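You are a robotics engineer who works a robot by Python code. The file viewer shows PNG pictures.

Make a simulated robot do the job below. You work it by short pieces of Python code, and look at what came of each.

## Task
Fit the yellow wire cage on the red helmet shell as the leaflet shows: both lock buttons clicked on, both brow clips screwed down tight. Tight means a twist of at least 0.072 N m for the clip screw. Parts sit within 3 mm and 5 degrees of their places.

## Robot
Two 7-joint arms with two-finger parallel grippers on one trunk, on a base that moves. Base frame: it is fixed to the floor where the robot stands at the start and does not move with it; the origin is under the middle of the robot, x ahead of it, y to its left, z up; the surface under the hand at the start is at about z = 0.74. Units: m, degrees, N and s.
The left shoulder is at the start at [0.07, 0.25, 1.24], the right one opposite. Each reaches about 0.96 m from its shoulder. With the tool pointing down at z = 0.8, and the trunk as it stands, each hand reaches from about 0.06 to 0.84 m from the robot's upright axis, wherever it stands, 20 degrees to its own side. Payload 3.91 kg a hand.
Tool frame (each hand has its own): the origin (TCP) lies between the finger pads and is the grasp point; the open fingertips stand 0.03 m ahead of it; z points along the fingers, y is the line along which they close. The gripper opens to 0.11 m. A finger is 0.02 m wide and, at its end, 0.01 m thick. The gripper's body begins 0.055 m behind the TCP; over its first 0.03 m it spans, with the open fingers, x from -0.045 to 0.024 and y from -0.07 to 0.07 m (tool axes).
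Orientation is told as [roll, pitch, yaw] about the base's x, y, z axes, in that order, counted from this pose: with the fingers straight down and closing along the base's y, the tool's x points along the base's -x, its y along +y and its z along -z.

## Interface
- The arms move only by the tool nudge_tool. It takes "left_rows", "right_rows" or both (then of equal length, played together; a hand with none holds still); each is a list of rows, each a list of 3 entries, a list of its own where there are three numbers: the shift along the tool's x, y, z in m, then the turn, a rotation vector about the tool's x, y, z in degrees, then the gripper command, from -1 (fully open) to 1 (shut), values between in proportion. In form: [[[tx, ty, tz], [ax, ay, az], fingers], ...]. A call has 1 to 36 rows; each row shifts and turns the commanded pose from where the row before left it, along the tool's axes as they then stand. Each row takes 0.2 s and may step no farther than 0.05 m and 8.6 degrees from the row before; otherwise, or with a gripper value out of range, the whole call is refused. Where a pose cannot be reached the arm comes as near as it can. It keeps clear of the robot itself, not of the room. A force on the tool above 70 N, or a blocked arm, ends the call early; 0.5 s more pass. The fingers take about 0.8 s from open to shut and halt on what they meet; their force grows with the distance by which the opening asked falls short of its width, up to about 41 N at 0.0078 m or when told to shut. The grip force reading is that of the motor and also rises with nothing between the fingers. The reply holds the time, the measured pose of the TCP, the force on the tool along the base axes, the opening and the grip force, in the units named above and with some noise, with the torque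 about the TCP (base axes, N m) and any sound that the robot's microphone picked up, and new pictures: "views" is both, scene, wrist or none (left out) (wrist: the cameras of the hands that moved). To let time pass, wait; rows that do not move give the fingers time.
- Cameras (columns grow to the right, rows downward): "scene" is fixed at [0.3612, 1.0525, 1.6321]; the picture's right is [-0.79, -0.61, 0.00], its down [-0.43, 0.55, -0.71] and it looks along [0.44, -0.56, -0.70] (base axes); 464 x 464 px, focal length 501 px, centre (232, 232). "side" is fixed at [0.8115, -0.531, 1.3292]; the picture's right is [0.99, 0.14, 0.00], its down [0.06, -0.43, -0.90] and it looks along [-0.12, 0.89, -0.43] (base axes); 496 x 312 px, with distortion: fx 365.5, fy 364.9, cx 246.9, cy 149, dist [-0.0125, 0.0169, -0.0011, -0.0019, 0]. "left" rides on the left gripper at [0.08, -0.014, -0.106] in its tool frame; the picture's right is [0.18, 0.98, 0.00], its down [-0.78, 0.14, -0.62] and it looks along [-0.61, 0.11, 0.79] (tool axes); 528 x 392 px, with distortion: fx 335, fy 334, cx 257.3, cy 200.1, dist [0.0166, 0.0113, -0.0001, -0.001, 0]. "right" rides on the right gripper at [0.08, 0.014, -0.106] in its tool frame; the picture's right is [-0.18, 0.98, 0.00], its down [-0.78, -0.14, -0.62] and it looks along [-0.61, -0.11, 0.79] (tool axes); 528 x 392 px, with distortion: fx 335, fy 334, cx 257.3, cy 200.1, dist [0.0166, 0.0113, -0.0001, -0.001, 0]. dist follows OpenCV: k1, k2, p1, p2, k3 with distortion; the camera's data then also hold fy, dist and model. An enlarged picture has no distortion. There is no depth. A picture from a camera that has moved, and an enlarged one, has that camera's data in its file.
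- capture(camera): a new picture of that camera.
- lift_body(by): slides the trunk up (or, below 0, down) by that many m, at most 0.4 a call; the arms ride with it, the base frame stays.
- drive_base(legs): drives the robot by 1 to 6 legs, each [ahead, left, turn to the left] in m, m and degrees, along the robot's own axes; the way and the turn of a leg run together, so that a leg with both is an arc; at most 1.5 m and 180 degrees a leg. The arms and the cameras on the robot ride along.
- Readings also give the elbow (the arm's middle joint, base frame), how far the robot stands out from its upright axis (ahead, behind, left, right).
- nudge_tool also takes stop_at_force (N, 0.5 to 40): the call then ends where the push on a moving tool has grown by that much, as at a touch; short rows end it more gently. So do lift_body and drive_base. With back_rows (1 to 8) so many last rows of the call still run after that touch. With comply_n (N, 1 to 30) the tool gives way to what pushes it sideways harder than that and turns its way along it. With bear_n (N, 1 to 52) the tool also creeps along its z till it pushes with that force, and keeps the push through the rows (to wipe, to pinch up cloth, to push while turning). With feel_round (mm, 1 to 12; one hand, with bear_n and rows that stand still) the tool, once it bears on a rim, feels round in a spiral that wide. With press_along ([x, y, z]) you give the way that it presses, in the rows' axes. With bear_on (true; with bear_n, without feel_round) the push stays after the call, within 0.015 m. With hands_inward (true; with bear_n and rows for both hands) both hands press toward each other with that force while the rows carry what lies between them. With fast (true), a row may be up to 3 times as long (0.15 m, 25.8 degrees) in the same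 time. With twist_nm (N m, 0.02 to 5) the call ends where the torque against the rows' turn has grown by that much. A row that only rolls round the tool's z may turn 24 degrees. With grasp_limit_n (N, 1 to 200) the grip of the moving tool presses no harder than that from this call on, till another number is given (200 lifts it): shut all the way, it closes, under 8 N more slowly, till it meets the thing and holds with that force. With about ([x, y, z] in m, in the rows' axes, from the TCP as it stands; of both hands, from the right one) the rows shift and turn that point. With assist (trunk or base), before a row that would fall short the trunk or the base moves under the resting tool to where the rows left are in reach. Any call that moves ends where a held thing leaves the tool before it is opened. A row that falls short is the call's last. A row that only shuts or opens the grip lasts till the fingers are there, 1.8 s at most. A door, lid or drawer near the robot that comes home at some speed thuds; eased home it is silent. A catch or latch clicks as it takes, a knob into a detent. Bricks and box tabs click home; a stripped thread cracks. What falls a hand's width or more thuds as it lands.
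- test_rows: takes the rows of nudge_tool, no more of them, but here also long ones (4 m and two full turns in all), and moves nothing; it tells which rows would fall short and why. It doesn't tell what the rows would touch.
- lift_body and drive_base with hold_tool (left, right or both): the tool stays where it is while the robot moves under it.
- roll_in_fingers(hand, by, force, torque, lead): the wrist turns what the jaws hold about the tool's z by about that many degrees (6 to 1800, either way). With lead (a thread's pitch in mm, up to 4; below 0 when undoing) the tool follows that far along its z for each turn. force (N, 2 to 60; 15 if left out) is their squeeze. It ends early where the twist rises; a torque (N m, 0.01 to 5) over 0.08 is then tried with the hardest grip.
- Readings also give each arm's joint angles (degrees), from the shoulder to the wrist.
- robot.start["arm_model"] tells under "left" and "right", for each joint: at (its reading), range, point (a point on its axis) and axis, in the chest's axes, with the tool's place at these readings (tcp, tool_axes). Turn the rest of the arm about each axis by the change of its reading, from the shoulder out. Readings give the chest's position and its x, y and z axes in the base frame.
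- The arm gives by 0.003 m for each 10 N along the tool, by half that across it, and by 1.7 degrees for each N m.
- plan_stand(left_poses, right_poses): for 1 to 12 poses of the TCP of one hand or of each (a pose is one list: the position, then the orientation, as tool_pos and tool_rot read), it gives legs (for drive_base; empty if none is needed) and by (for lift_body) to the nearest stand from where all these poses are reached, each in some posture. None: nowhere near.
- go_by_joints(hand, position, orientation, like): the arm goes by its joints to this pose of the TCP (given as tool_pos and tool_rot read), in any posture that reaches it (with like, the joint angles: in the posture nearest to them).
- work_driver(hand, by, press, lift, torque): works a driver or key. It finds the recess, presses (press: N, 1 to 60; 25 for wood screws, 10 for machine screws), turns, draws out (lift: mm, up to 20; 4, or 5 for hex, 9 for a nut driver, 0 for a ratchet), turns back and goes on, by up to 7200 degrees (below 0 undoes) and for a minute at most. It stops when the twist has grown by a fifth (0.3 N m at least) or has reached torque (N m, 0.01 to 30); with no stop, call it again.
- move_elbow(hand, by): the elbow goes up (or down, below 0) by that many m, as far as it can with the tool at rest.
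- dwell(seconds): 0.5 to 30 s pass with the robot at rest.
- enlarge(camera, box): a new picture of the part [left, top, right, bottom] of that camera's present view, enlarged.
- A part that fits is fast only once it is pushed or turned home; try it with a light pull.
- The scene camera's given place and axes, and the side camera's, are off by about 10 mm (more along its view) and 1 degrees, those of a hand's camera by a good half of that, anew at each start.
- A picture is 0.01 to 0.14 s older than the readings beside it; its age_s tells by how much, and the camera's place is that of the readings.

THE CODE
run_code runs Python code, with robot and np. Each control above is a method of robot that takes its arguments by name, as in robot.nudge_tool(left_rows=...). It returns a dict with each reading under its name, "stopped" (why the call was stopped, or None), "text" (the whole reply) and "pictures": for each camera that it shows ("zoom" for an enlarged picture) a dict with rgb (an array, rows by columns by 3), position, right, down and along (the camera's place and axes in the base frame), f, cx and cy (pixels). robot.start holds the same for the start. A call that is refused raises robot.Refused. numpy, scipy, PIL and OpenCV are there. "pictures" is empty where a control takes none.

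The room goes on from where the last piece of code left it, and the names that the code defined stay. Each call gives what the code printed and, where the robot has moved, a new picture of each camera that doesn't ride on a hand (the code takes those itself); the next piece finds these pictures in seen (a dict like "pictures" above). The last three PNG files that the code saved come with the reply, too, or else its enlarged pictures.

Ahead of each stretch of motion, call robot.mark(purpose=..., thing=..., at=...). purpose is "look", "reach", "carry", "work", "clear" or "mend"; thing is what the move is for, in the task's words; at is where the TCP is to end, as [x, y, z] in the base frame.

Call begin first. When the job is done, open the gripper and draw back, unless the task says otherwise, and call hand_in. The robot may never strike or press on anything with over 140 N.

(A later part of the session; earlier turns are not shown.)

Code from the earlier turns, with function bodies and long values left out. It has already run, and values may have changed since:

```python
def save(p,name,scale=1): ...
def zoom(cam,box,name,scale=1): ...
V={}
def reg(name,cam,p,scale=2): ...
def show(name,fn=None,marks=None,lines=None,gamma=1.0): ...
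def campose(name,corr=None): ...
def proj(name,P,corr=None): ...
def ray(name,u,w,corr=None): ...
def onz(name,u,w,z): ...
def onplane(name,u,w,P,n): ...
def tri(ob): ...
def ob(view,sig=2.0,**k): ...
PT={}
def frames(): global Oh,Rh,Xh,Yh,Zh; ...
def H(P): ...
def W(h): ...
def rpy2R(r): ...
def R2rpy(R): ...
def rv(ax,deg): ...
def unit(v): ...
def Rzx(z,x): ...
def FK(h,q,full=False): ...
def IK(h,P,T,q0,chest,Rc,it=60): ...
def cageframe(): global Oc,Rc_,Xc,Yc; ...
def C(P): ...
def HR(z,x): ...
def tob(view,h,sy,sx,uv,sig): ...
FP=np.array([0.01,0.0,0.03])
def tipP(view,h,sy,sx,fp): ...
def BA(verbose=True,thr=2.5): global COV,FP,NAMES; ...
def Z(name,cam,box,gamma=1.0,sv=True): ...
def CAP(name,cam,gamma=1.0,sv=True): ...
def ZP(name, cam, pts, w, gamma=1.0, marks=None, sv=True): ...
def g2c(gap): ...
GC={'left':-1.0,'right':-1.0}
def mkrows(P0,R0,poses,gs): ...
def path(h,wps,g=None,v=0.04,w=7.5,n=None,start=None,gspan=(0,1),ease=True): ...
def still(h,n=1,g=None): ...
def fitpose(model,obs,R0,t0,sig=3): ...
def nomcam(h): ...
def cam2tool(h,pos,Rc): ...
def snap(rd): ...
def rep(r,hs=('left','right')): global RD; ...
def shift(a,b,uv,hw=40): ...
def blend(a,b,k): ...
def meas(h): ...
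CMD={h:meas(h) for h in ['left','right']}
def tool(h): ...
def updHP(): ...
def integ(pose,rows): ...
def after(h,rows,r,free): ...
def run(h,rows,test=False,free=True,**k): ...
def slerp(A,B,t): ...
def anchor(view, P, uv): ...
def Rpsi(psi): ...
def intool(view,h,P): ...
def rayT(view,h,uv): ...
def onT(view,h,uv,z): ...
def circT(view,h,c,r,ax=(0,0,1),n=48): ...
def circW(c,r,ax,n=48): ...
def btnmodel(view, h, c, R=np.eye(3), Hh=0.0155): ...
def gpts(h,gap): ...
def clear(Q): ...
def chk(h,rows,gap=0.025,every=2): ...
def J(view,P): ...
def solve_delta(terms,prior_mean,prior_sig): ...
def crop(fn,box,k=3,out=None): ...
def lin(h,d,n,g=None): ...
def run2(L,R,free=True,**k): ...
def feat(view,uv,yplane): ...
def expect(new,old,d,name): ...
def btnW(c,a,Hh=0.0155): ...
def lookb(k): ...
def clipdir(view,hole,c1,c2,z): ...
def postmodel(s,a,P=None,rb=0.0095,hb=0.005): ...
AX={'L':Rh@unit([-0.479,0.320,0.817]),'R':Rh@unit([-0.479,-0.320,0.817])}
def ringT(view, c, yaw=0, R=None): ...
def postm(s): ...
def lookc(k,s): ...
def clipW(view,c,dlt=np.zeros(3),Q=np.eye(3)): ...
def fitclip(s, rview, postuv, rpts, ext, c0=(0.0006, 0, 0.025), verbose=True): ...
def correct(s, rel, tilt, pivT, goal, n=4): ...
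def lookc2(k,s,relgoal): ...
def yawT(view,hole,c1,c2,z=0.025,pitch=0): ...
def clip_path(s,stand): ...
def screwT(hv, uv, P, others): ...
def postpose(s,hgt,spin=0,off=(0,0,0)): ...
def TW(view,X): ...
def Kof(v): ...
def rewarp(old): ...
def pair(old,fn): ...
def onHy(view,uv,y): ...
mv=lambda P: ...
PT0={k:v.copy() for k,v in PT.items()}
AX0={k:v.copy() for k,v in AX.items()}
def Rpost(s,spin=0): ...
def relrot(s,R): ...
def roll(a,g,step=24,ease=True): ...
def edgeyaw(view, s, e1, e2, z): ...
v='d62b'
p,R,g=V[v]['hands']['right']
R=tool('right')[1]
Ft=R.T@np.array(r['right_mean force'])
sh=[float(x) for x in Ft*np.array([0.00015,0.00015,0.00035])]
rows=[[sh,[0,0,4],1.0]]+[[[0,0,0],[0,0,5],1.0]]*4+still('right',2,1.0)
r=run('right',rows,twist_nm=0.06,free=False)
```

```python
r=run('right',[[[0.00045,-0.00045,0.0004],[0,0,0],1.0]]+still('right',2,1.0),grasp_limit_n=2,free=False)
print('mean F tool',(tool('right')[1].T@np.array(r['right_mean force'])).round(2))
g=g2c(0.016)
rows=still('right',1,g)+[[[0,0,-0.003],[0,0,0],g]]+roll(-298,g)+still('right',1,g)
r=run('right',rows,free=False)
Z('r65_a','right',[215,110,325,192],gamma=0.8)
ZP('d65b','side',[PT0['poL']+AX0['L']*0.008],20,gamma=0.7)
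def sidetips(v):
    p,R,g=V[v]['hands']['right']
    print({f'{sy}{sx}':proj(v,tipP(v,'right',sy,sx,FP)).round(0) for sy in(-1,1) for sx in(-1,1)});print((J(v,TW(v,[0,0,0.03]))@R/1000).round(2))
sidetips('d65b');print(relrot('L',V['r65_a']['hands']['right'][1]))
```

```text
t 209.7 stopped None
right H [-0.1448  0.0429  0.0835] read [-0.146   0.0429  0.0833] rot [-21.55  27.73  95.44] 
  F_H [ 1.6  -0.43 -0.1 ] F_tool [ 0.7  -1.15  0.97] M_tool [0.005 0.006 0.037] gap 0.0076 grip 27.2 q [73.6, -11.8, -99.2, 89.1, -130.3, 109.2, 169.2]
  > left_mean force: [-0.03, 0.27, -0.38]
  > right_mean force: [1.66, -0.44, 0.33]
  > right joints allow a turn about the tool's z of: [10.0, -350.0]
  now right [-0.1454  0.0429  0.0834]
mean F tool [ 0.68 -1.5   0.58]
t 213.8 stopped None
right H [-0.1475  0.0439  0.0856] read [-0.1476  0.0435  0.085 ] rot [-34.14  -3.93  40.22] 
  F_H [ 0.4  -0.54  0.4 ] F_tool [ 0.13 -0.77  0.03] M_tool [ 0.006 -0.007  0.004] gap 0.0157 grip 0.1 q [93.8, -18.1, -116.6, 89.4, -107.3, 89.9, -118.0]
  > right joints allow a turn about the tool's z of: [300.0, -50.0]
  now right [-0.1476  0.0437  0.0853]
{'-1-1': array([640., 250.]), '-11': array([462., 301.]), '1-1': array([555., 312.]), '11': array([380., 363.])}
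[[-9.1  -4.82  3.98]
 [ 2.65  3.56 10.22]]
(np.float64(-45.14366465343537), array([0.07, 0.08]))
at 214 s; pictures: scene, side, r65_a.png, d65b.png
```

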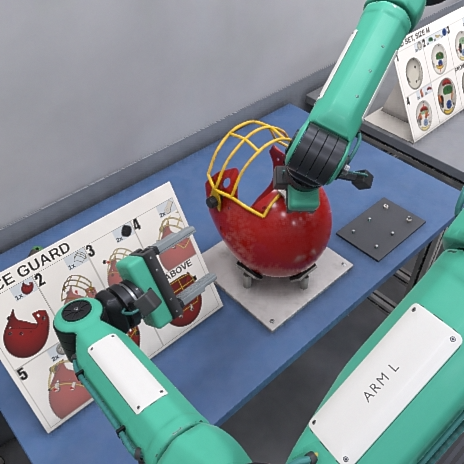

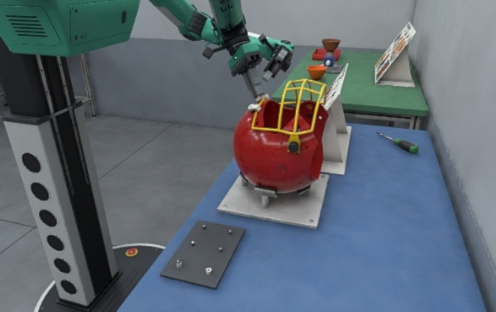

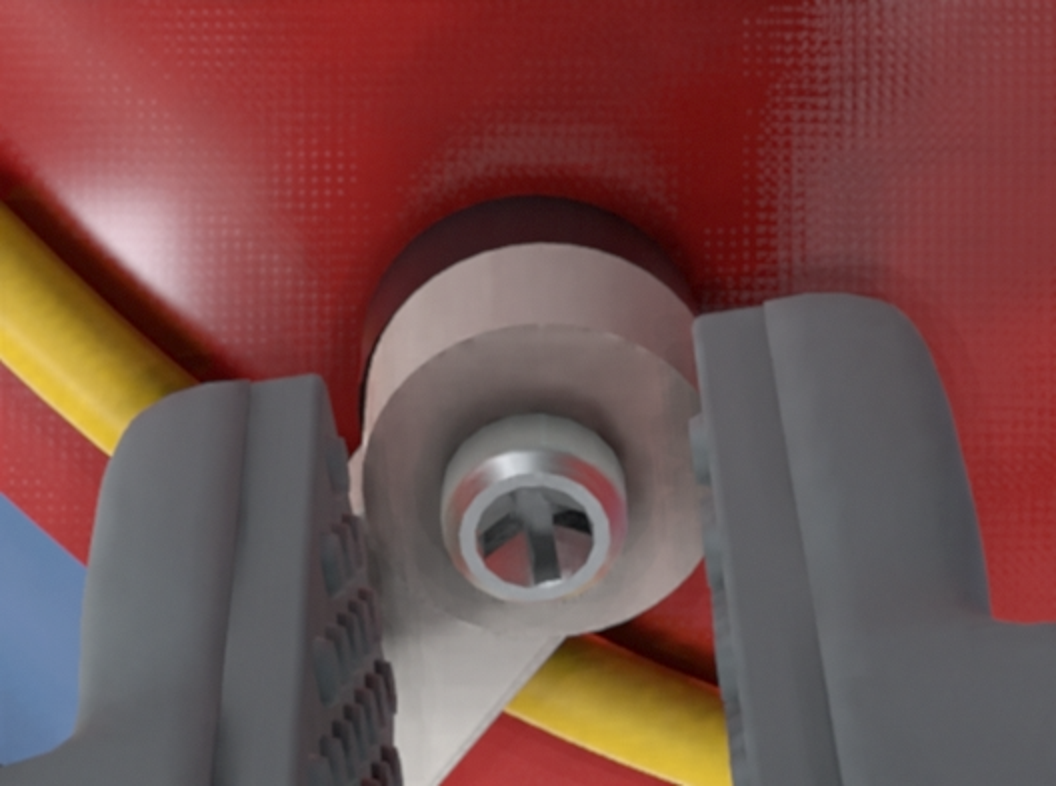

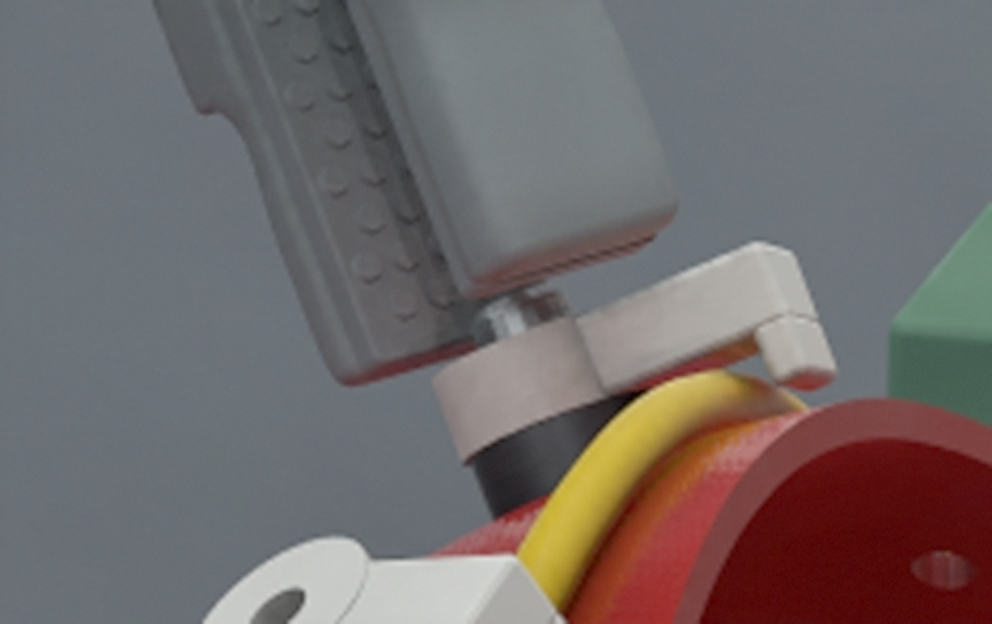

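```python
print((onT('r65_a','right',(535,537),0.0289)*1000).round(2))
def avgM(n=1):
    out=[]
    for i in range(n):
        q=robot.capture(camera='right')
        if 'right_ft_torque' in q: out.append(tool('right')[1].T@np.array(q['right_ft_torque']))
    return np.array(out)
gq=g2c(0.0055)
r=run('right',[[[-0.0001,-0.0001,0.0021],[0,0,0],GC['right']]]+still('right',1)+still('right',1,gq),grasp_limit_n=7,free=False)
print(avgM(4).round(3))
Z('r66_a','right',[245,150,295,187],gamma=0.8)
ZP('d66b','side',[PT0['poL']+AX0['L']*0.008],20,gamma=0.7)
sidetips('d66b')
```

```text
[-0.2  -0.12 28.9 ]
t 214.9 stopped None
right H [-0.147   0.0424  0.0838] read [-0.1479  0.0423  0.0845] rot [-34.11  -3.68  40.14] 
  F_H [-1.32 -1.15 -0.7 ] F_tool [1.77 0.56 0.33] M_tool [-0.045  0.046 -0.003] gap 0.0074 grip 19.0 q [93.6, -18.1, -116.6, 89.1, -107.2, 89.8, -118.3]
  > left_mean force: [0.27, -0.08, -0.06]
  > right_mean force: [-0.62, -0.35, -0.29]
  > right joints allow a turn about the tool's z of: [300.0, -50.0]
  now right [-0.1475  0.0423  0.0842]
[]
{'-1-1': array([619., 290.]), '-11': array([442., 341.]), '1-1': array([575., 322.]), '11': array([399., 372.])}
[[-9.11 -4.83  3.94]
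 [ 2.62  3.54 10.24]]
at 215 s; pictures: scene, side, r66_a.png, d66b.png
```

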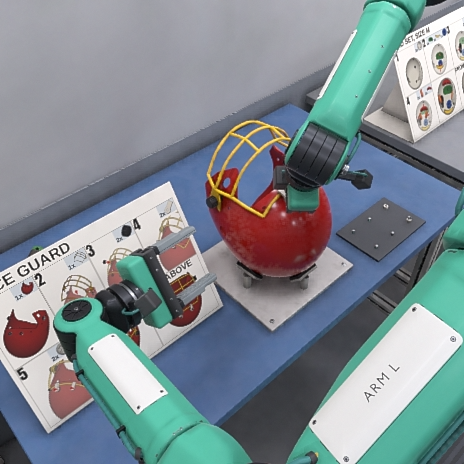

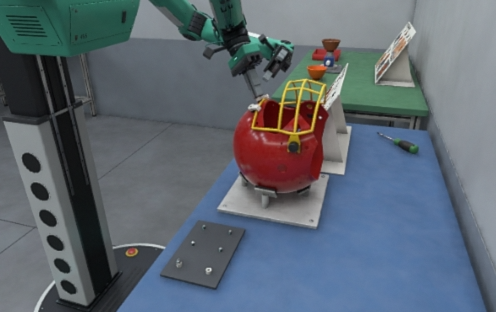

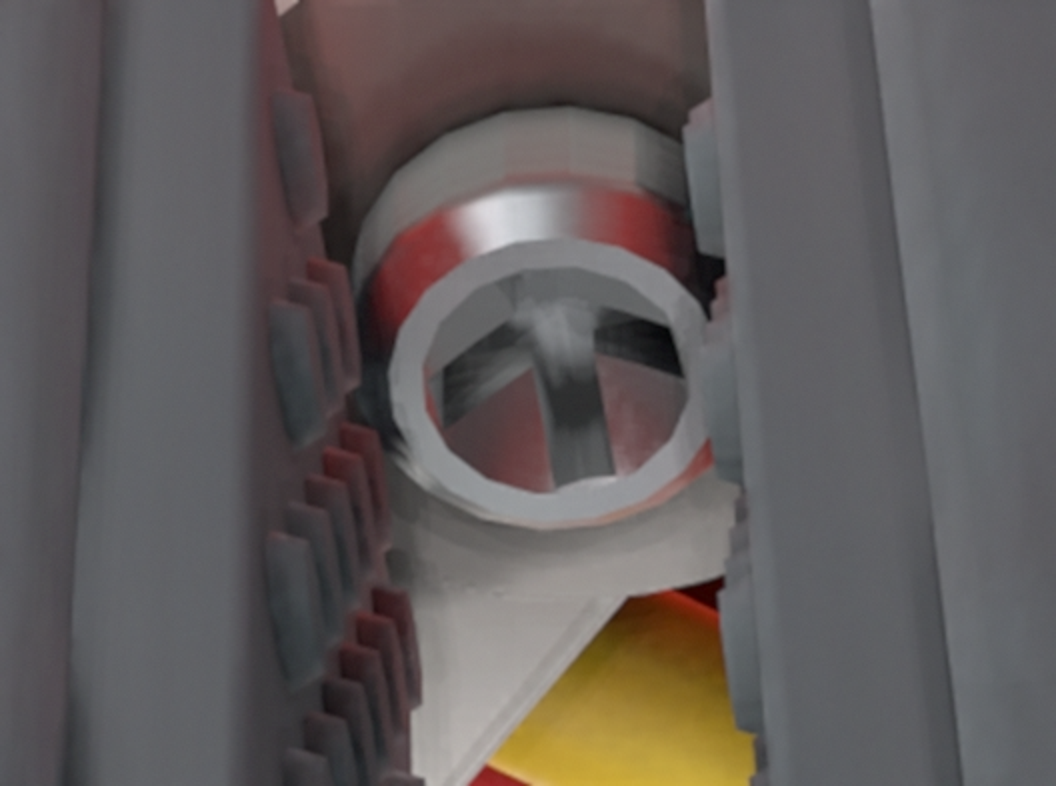

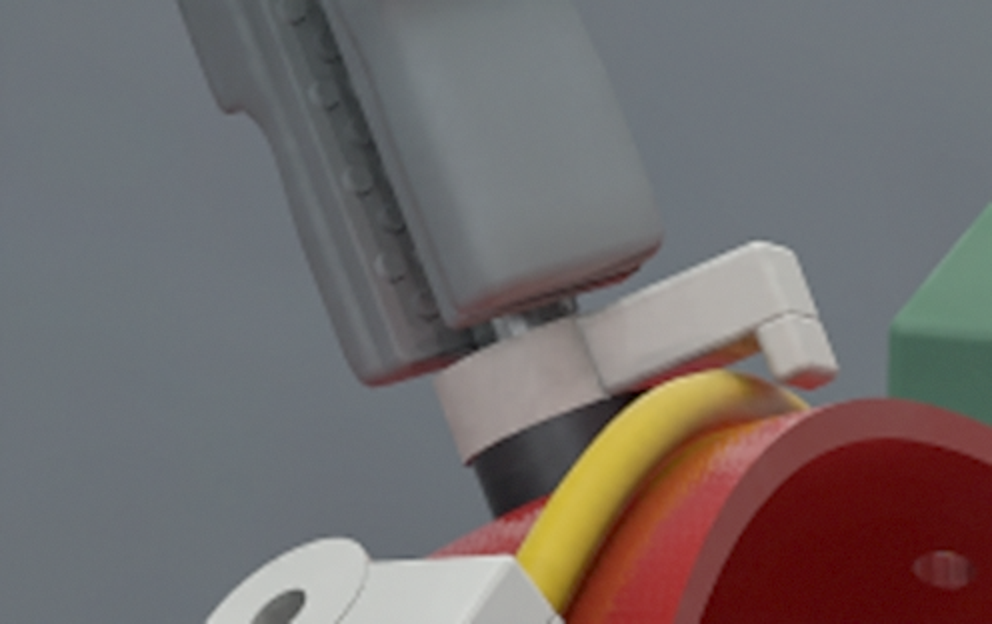

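```python
rows=[[[0,0,0],[0,0,5],gq]]*30
r=run('right',rows,twist_nm=0.06,free=False)
print(relrot('L',tool('right')[1]))
Z('r67_a','right',[245,150,295,187],gamma=0.8)
ZP('d67b','side',[PT0['poL']+AX0['L']*0.008],20,gamma=0.7)
```

```text
t 221.4 stopped None
right H [-0.145   0.0433  0.0844] read [-0.1469  0.0441  0.0845] rot [  32.03  -12.83 -114.96] 
  F_H [0.03 0.41 0.5 ] F_tool [ 0.28  0.24 -0.53] M_tool [ 0.003 -0.006 -0.016] gap 0.0074 grip 18.6 q [78.9, -12.8, -103.8, 88.9, -123.6, 104.6, 24.7]
  > right joints allow a turn about the tool's z of: [150.0, -200.0]
  now right [-0.1459  0.0437  0.0844]
(np.float64(104.96577681747463), array([ 0.26, -0.08]))
at 221 s; pictures: scene, side, r67_a.png, d67b.png
```

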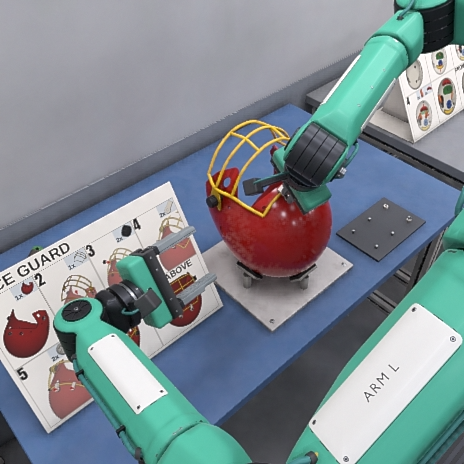

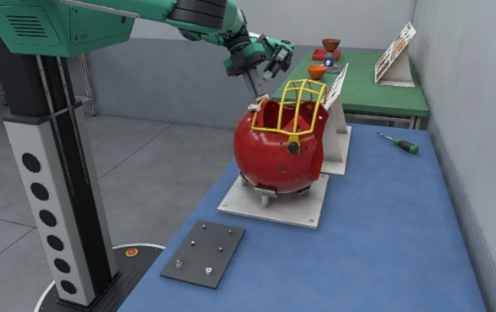

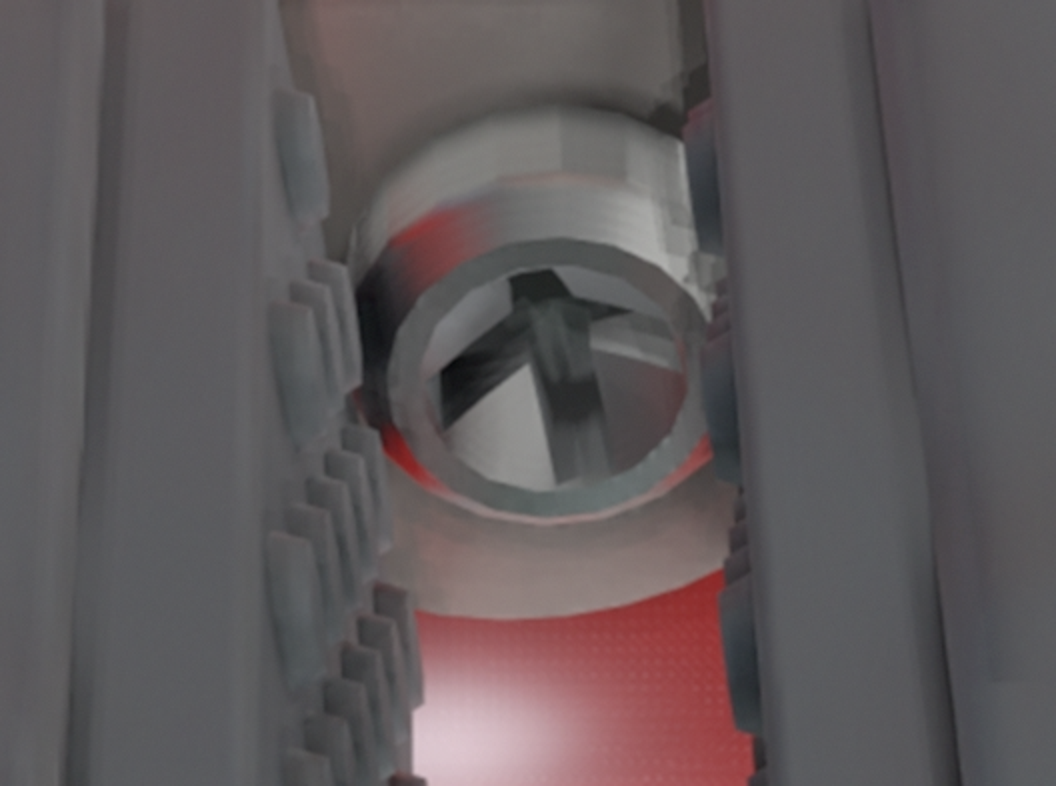

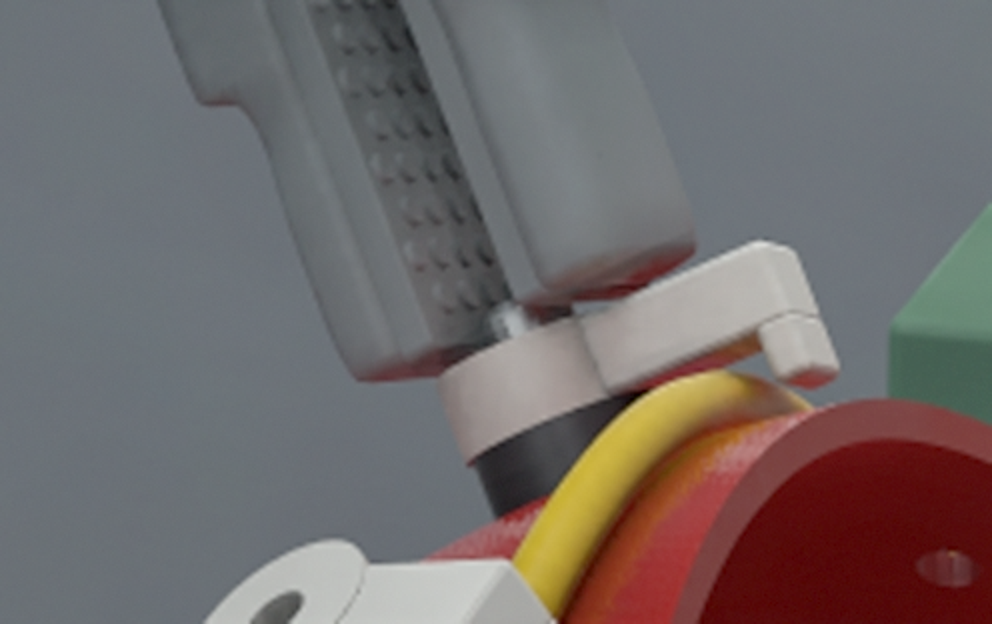

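```python
rows=[[[0,0,0],[0,0,5],gq]]*28
r=run('right',rows,twist_nm=0.06,free=False)
print(relrot('L',tool('right')[1]))
Z('r68_a','right',[245,150,295,187],gamma=0.8)
ZP('d68b','side',[PT0['poL']+AX0['L']*0.008],20,gamma=0.7)
ZP('l68_c','left',[PT['poL']+AX['L']*0.004],30,gamma=0.8)
```

```text
t 229.7 stopped None
right H [-0.1455  0.0424  0.0845] read [-0.1473  0.0436  0.0844] rot [-17.45  30.47 103.94] 
  F_H [ 0.86 -0.25  0.1 ] F_tool [ 0.55 -0.59  0.4 ] M_tool [ 0.049  0.022 -0.05 ] gap 0.0075 grip 18.6 q [73.3, -11.7, -98.7, 89.3, -130.8, 109.8, 161.1]
  > right joints allow a turn about the tool's z of: [10.0, -340.0]
  now right [-0.1464  0.043   0.0845]
(np.float64(-114.89727670659212), array([-0.11, -0.15]))
at 230 s; pictures: scene, side, r68_a.png, d68b.png, l68_c.png
```

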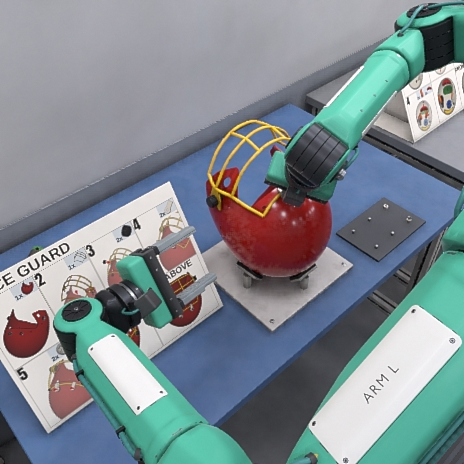

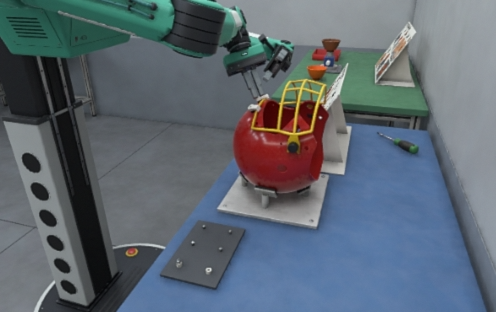

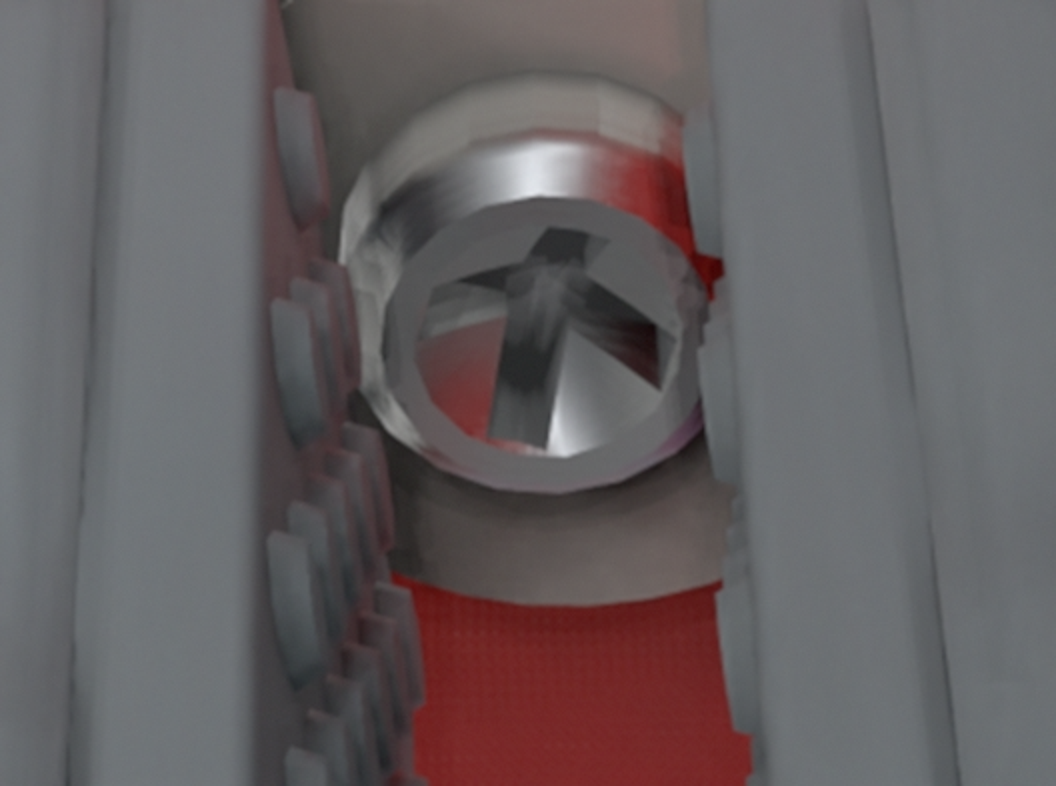

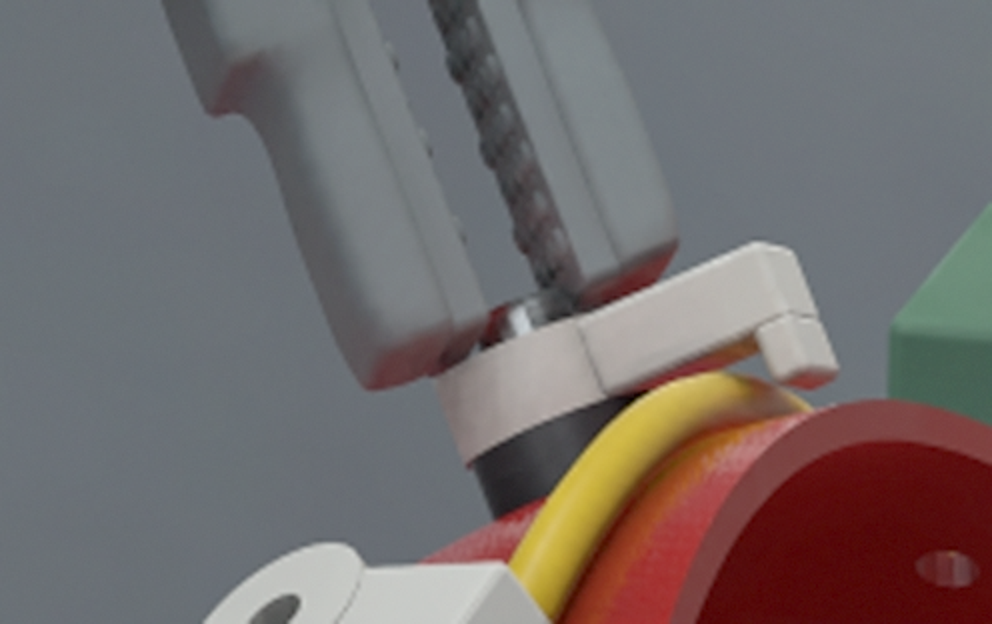

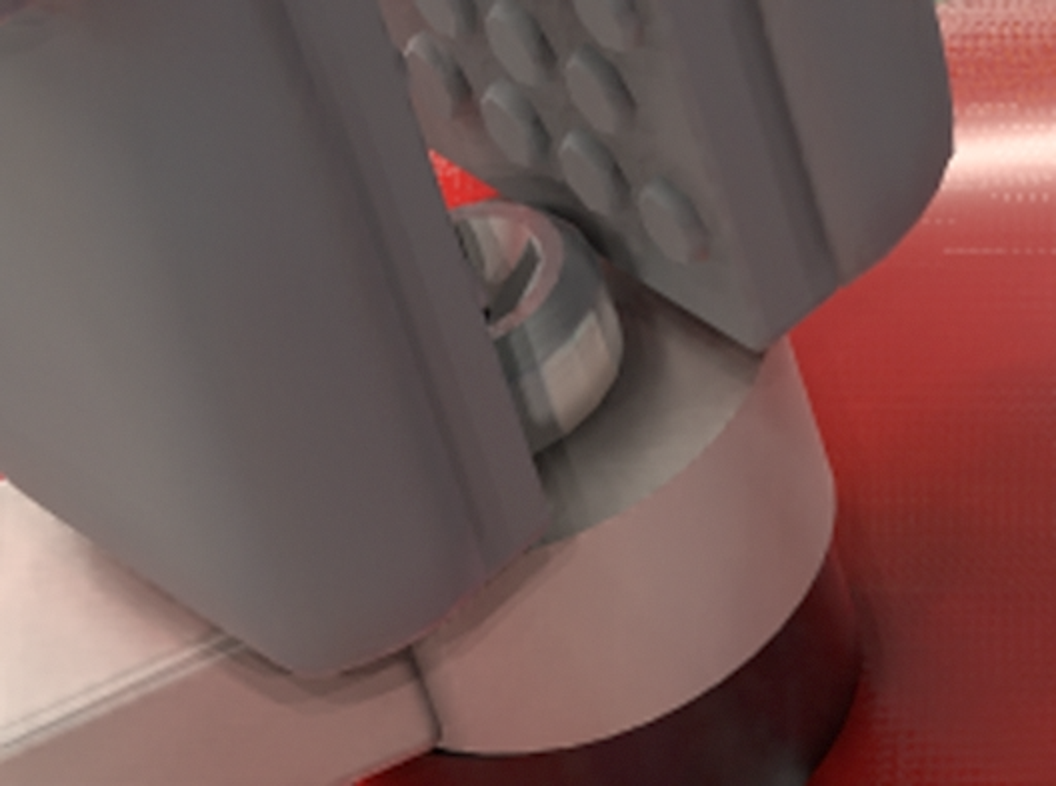

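```python
g=g2c(0.016)
rows=still('right',1,g)+[[[0.0005,-0.0001,-0.0008],[0,0,-6],g]]+roll(-284,g)+still('right',1,g)
r=run('right',rows,free=False,grasp_limit_n=200)
Z('r69_a','right',[215,110,325,192],gamma=0.8)
ZP('d69b','side',[PT0['poL']+AX0['L']*0.008],20,gamma=0.7)
sidetips('d69b');print(relrot('L',V['r69_a']['hands']['right'][1]))
```

```text
t 233.6 stopped None
right H [-0.1459  0.0436  0.0853] read [-0.1475  0.0432  0.0855] rot [-34.44  -3.89  40.15] 
  F_H [-0.33  0.14  0.8 ] F_tool [ 0.05 -0.17 -0.86] M_tool [ 0.015  0.004 -0.016] gap 0.0156 grip 0.1 q [92.3, -17.4, -115.4, 89.3, -109.0, 91.5, -118.6]
  > right joints allow a turn about the tool's z of: [300.0, -50.0]
  now right [-0.1467  0.0434  0.0854]
{'-1-1': array([656., 255.]), '-11': array([478., 306.]), '1-1': array([572., 317.]), '11': array([397., 368.])}
[[-9.1  -4.81  4.  ]
 [ 2.64  3.61 10.21]]
(np.float64(-45.10539922391604), array([-0.08, -0.18]))
at 234 s; pictures: scene, side, r69_a.png, d69b.png
```

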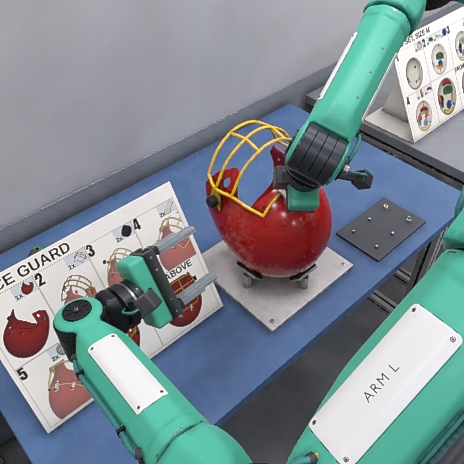

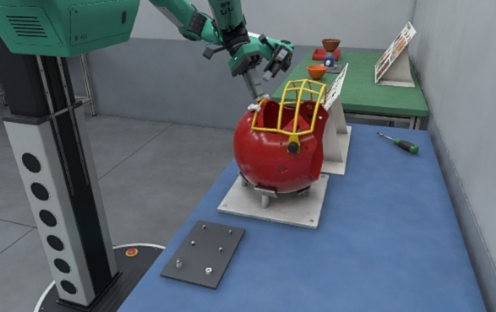

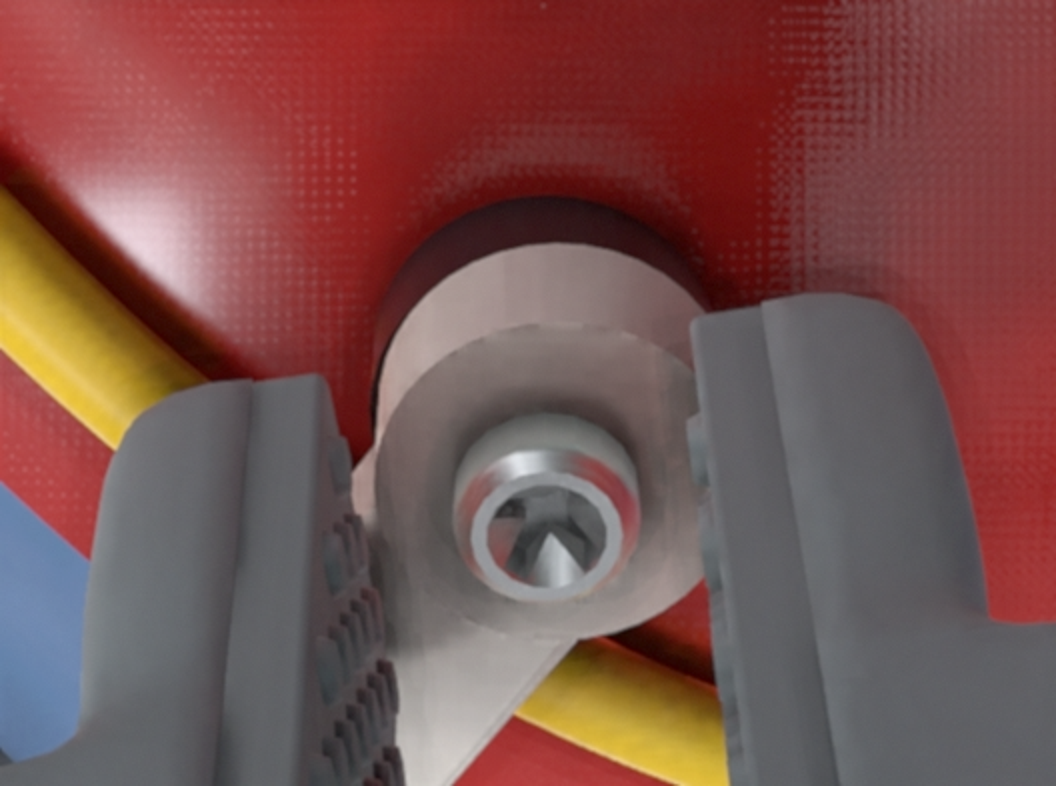

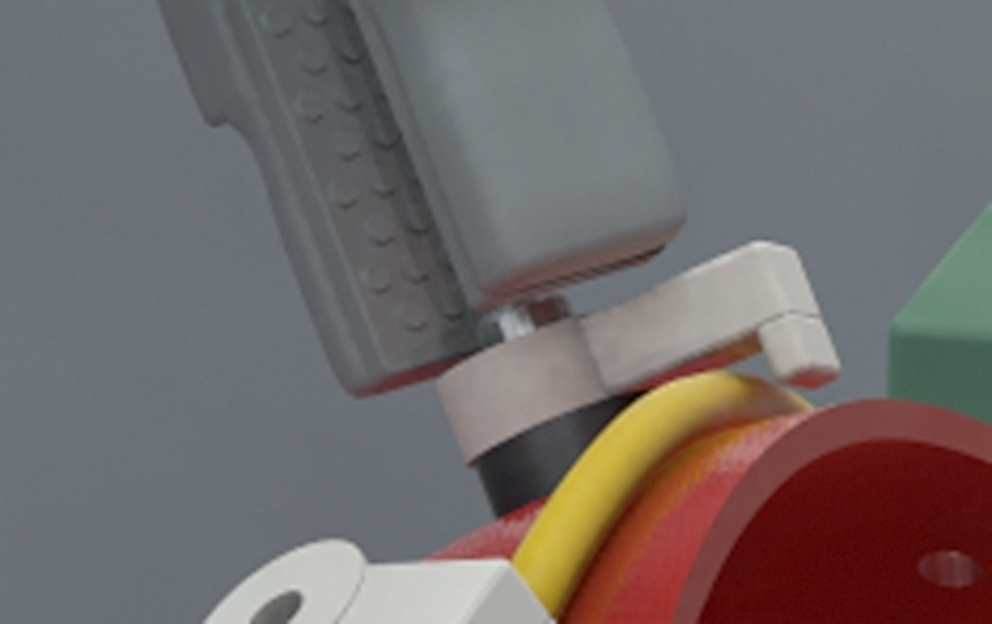

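```python
X=onT('r69_a','right',(546,537),0.0279);print((X*1000).round(2))
r=run('right',[[[float(X[0]),float(X[1]),0.0018],[0,0,0],GC['right']]]+still('right',1)+still('right',1,1.0),free=False)
Z('r70_a','right',[245,150,295,187],gamma=0.8)
r=run('right',[[[0,0,0],[0,0,3],1.0]]*20,twist_nm=0.11,free=False)
print(relrot('L',tool('right')[1]))
Z('r70_b','right',[245,150,295,187],gamma=0.8)
ZP('d70b','side',[PT0['poL']+AX0['L']*0.008],20,gamma=0.7)
sidetips('d70b')
```

```text
[ 0.33  0.46 27.9 ]
t 234.4 stopped None
right H [-0.1457  0.0419  0.0843] read [-0.1467  0.0418  0.0843] rot [-34.5   -3.91  40.09] 
  F_H [ 1.71 -1.63  1.8 ] F_tool [ 0.03 -2.96 -0.15] M_tool [ 0.045  0.024 -0.008] gap 0.0072 grip 41.3 q [92.2, -17.4, -115.5, 89.3, -109.0, 91.5, -118.5]
  > left_mean force: [-0.14, 0.12, -0.2]
  > right_mean force: [0.47, -0.13, 0.91]
  > right joints allow a turn about the tool's z of: [300.0, -50.0]
  now right [-0.1462  0.0418  0.0843]
t 240.0 stopped None
right H [-0.1459  0.0428  0.0839] read [-0.1477  0.0441  0.0832] rot [-15.37 -31.34 -16.57] 
  F_H [-1.69 -0.2   0.1 ] F_tool [ 1.36 -0.63 -0.81] M_tool [ 0.023  0.05  -0.101] gap 0.0072 grip 40.9 q [86.3, -15.2, -110.6, 88.9, -115.2, 97.5, -61.3]
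  > right joints allow a turn about the tool's z of: [240.0, -110.0]
  now right [-0.1468  0.0434  0.0836]
(np.float64(14.673288480729951), array([ 0.05, -0.18]))
{'-1-1': array([584., 289.]), '-11': array([414., 375.]), '1-1': array([632., 285.]), '11': array([463., 370.])}
[[-8.74  5.46  3.97]
 [ 4.42 -0.47 10.23]]
at 240 s; pictures: scene, side, r70_a.png, r70_b.png, d70b.png
```

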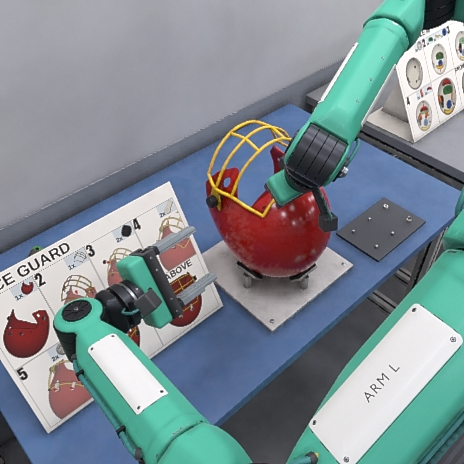

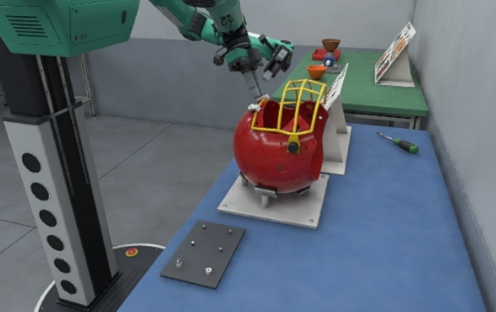

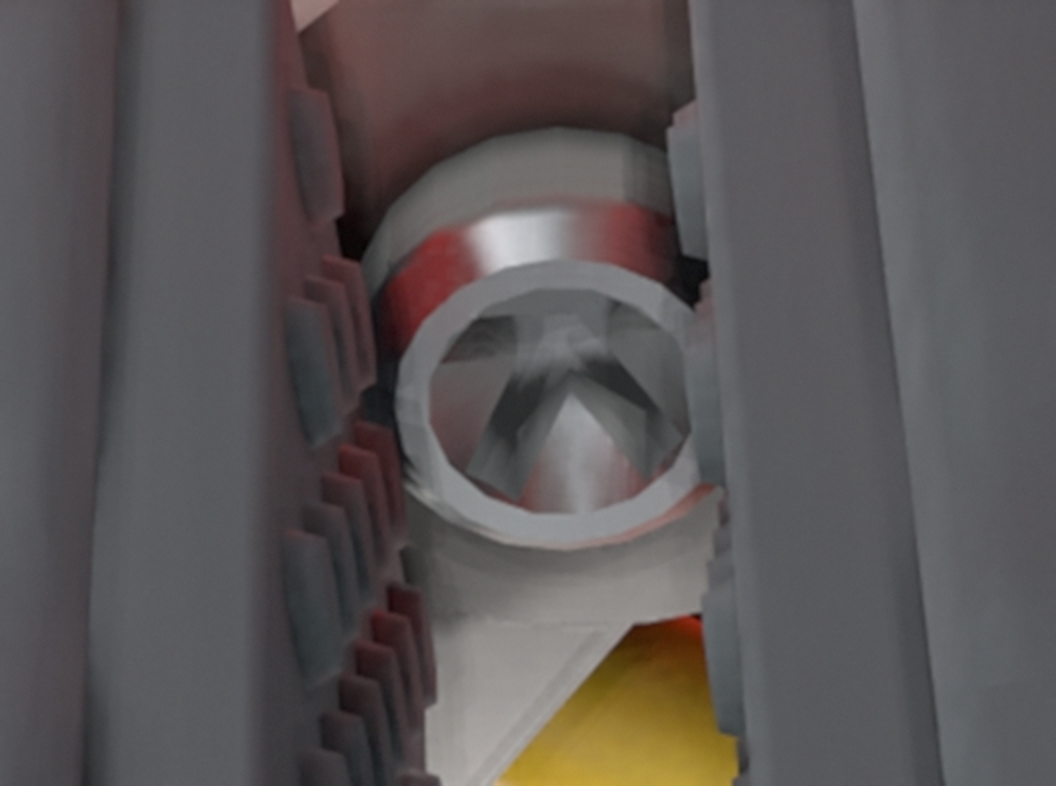

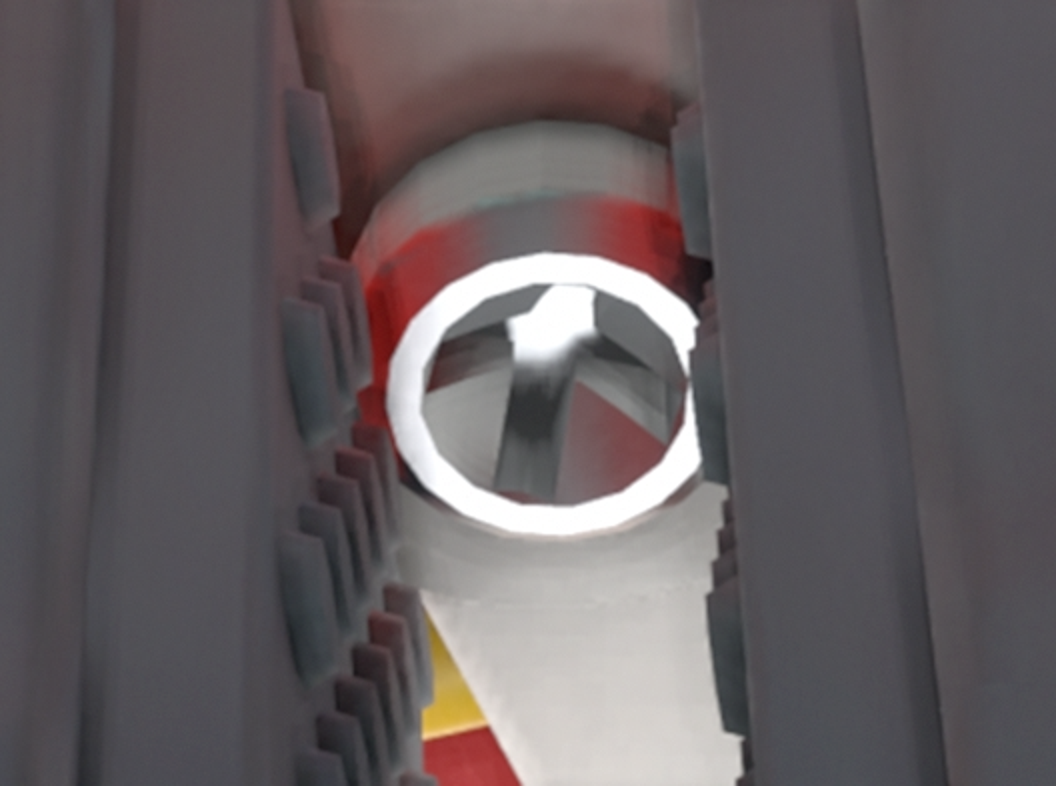

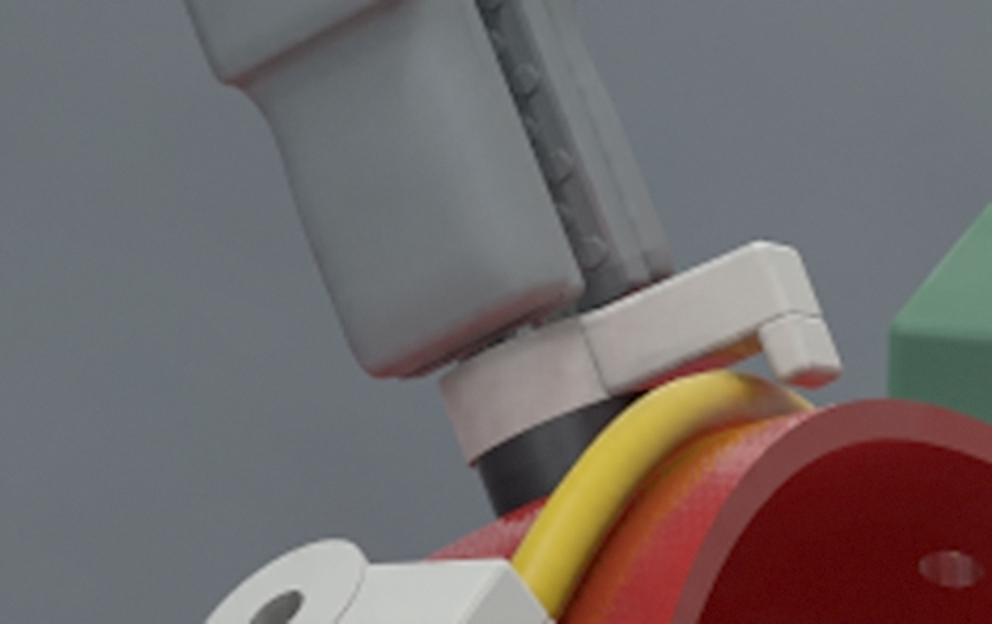

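```python
def twistread(n,a,g=1.0,rowsper=2):
    M=[]
    for i in range(n):
        q=robot.nudge_tool(right_rows=[[[0,0,0],[0,0,a/rowsper],g]]*rowsper)
        Rt=rpy2R(q['right_tool_rot']);M.append(np.r_[Rt.T@np.array(q['right_ft_torque']),Rt.T@np.array(q['right_force'])])
        if q['stopped'] or 'sound' in q['text'].lower(): print(q['text']);break
    rep(q,('right',));CMD['right']=meas('right');GC['right']=g;M=np.array(M);print(M.round(3));print('mean twist',M[:,2].mean().round(3));return M
M=twistread(6,5)
Z('r71_b','right',[245,150,295,187],gamma=0.8)
print(relrot('L',tool('right')[1]))
```

```text
t 244.4 stopped None
right H [-0.1453  0.0437  0.0831] read [-0.145   0.0435  0.0835] rot [  4.57 -34.14 -52.19] 
  F_H [-2.26 -1.01 -0.4 ] F_tool [ 1.05 -2.24 -0.41] M_tool [ 0.086 -0.022 -0.072] gap 0.0073 grip 40.8 q [83.2, -14.0, -107.8, 89.1, -118.8, 100.4, -33.1]
  > right joints allow a turn about the tool's z of: [210.0, -140.0]
[[-0.099 -0.011 -0.079 -0.716  0.271  0.77 ]
 [-0.09   0.059 -0.07  -0.868  1.821  0.422]
 [ 0.015  0.061 -0.138  0.612  0.249 -0.808]
 [ 0.015  0.044 -0.048  1.189 -1.895 -0.487]
 [-0.069 -0.041 -0.075 -1.012  0.595 -1.234]
 [ 0.086 -0.022 -0.072  1.056 -2.235 -0.411]]
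mean twist -0.08
(np.float64(44.56567674364684), array([0.01, 0.01]))
at 244 s; pictures: scene, side, r71_b.png
```

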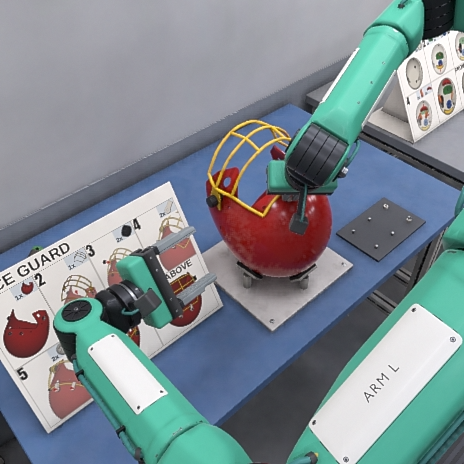

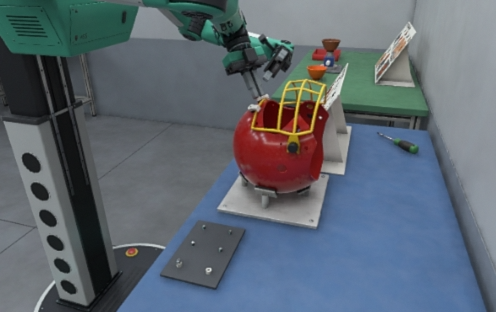

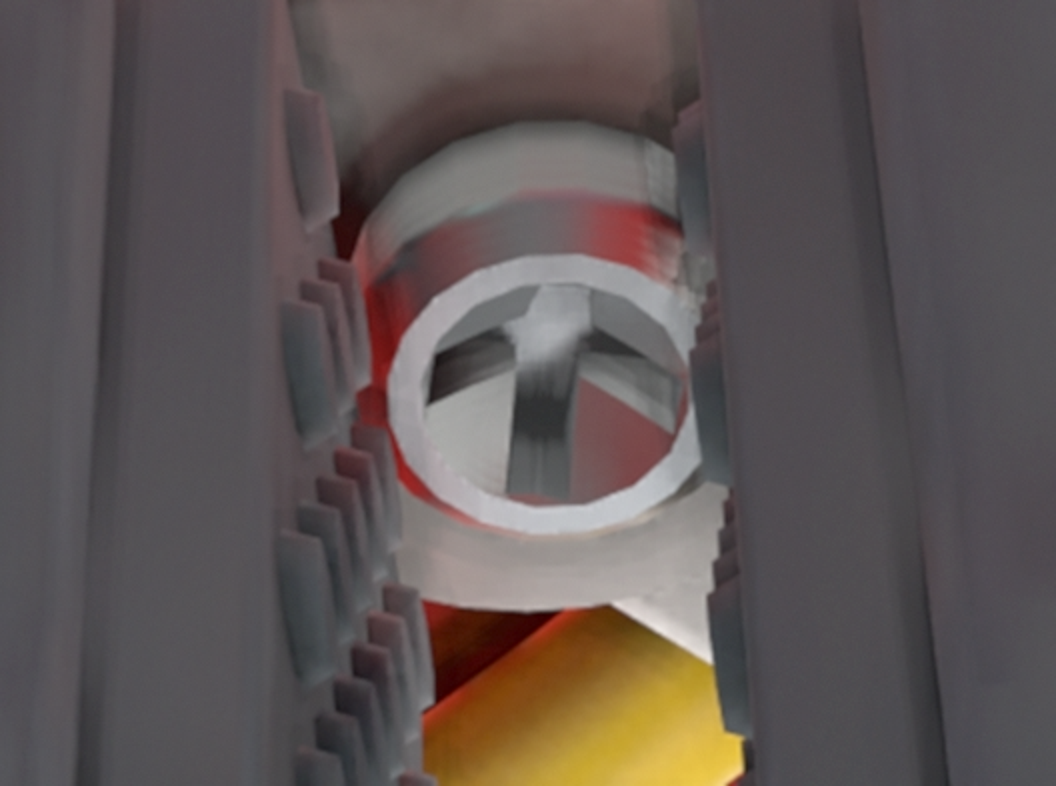

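```python
M=twistread(5,9)
Z('r72_b','right',[245,150,295,187],gamma=0.8)
ZP('d72b','side',[PT0['poL']+AX0['L']*0.008],20,gamma=0.7)
print(relrot('L',tool('right')[1]))
```

```text
t 248.1 stopped None
right H [-0.1448  0.0424  0.0842] read [-0.145   0.0419  0.0844] rot [  28.53  -20.54 -101.31] 
  F_H [ 2.84 -0.    1.1 ] F_tool [-0.33  3.    0.43] M_tool [-0.014 -0.005 -0.082] gap 0.0073 grip 40.9 q [79.3, -12.8, -104.3, 89.3, -123.6, 104.3, 10.1]
  > right joints allow a turn about the tool's z of: [170.0, -190.0]
[[ 0.123 -0.011 -0.035 -0.206 -2.357 -0.539]
 [-0.012 -0.086 -0.066 -3.124  1.178 -1.468]
 [-0.002 -0.006 -0.086  0.596  0.799 -0.395]
 [-0.052  0.01  -0.091 -0.009  2.669  0.158]
 [-0.013 -0.005 -0.082 -0.329  3.     0.438]]
mean twist -0.072
(np.float64(89.91225542772773), array([-0.15, -0.1 ]))
at 248 s; pictures: scene, side, r72_b.png, d72b.png
```

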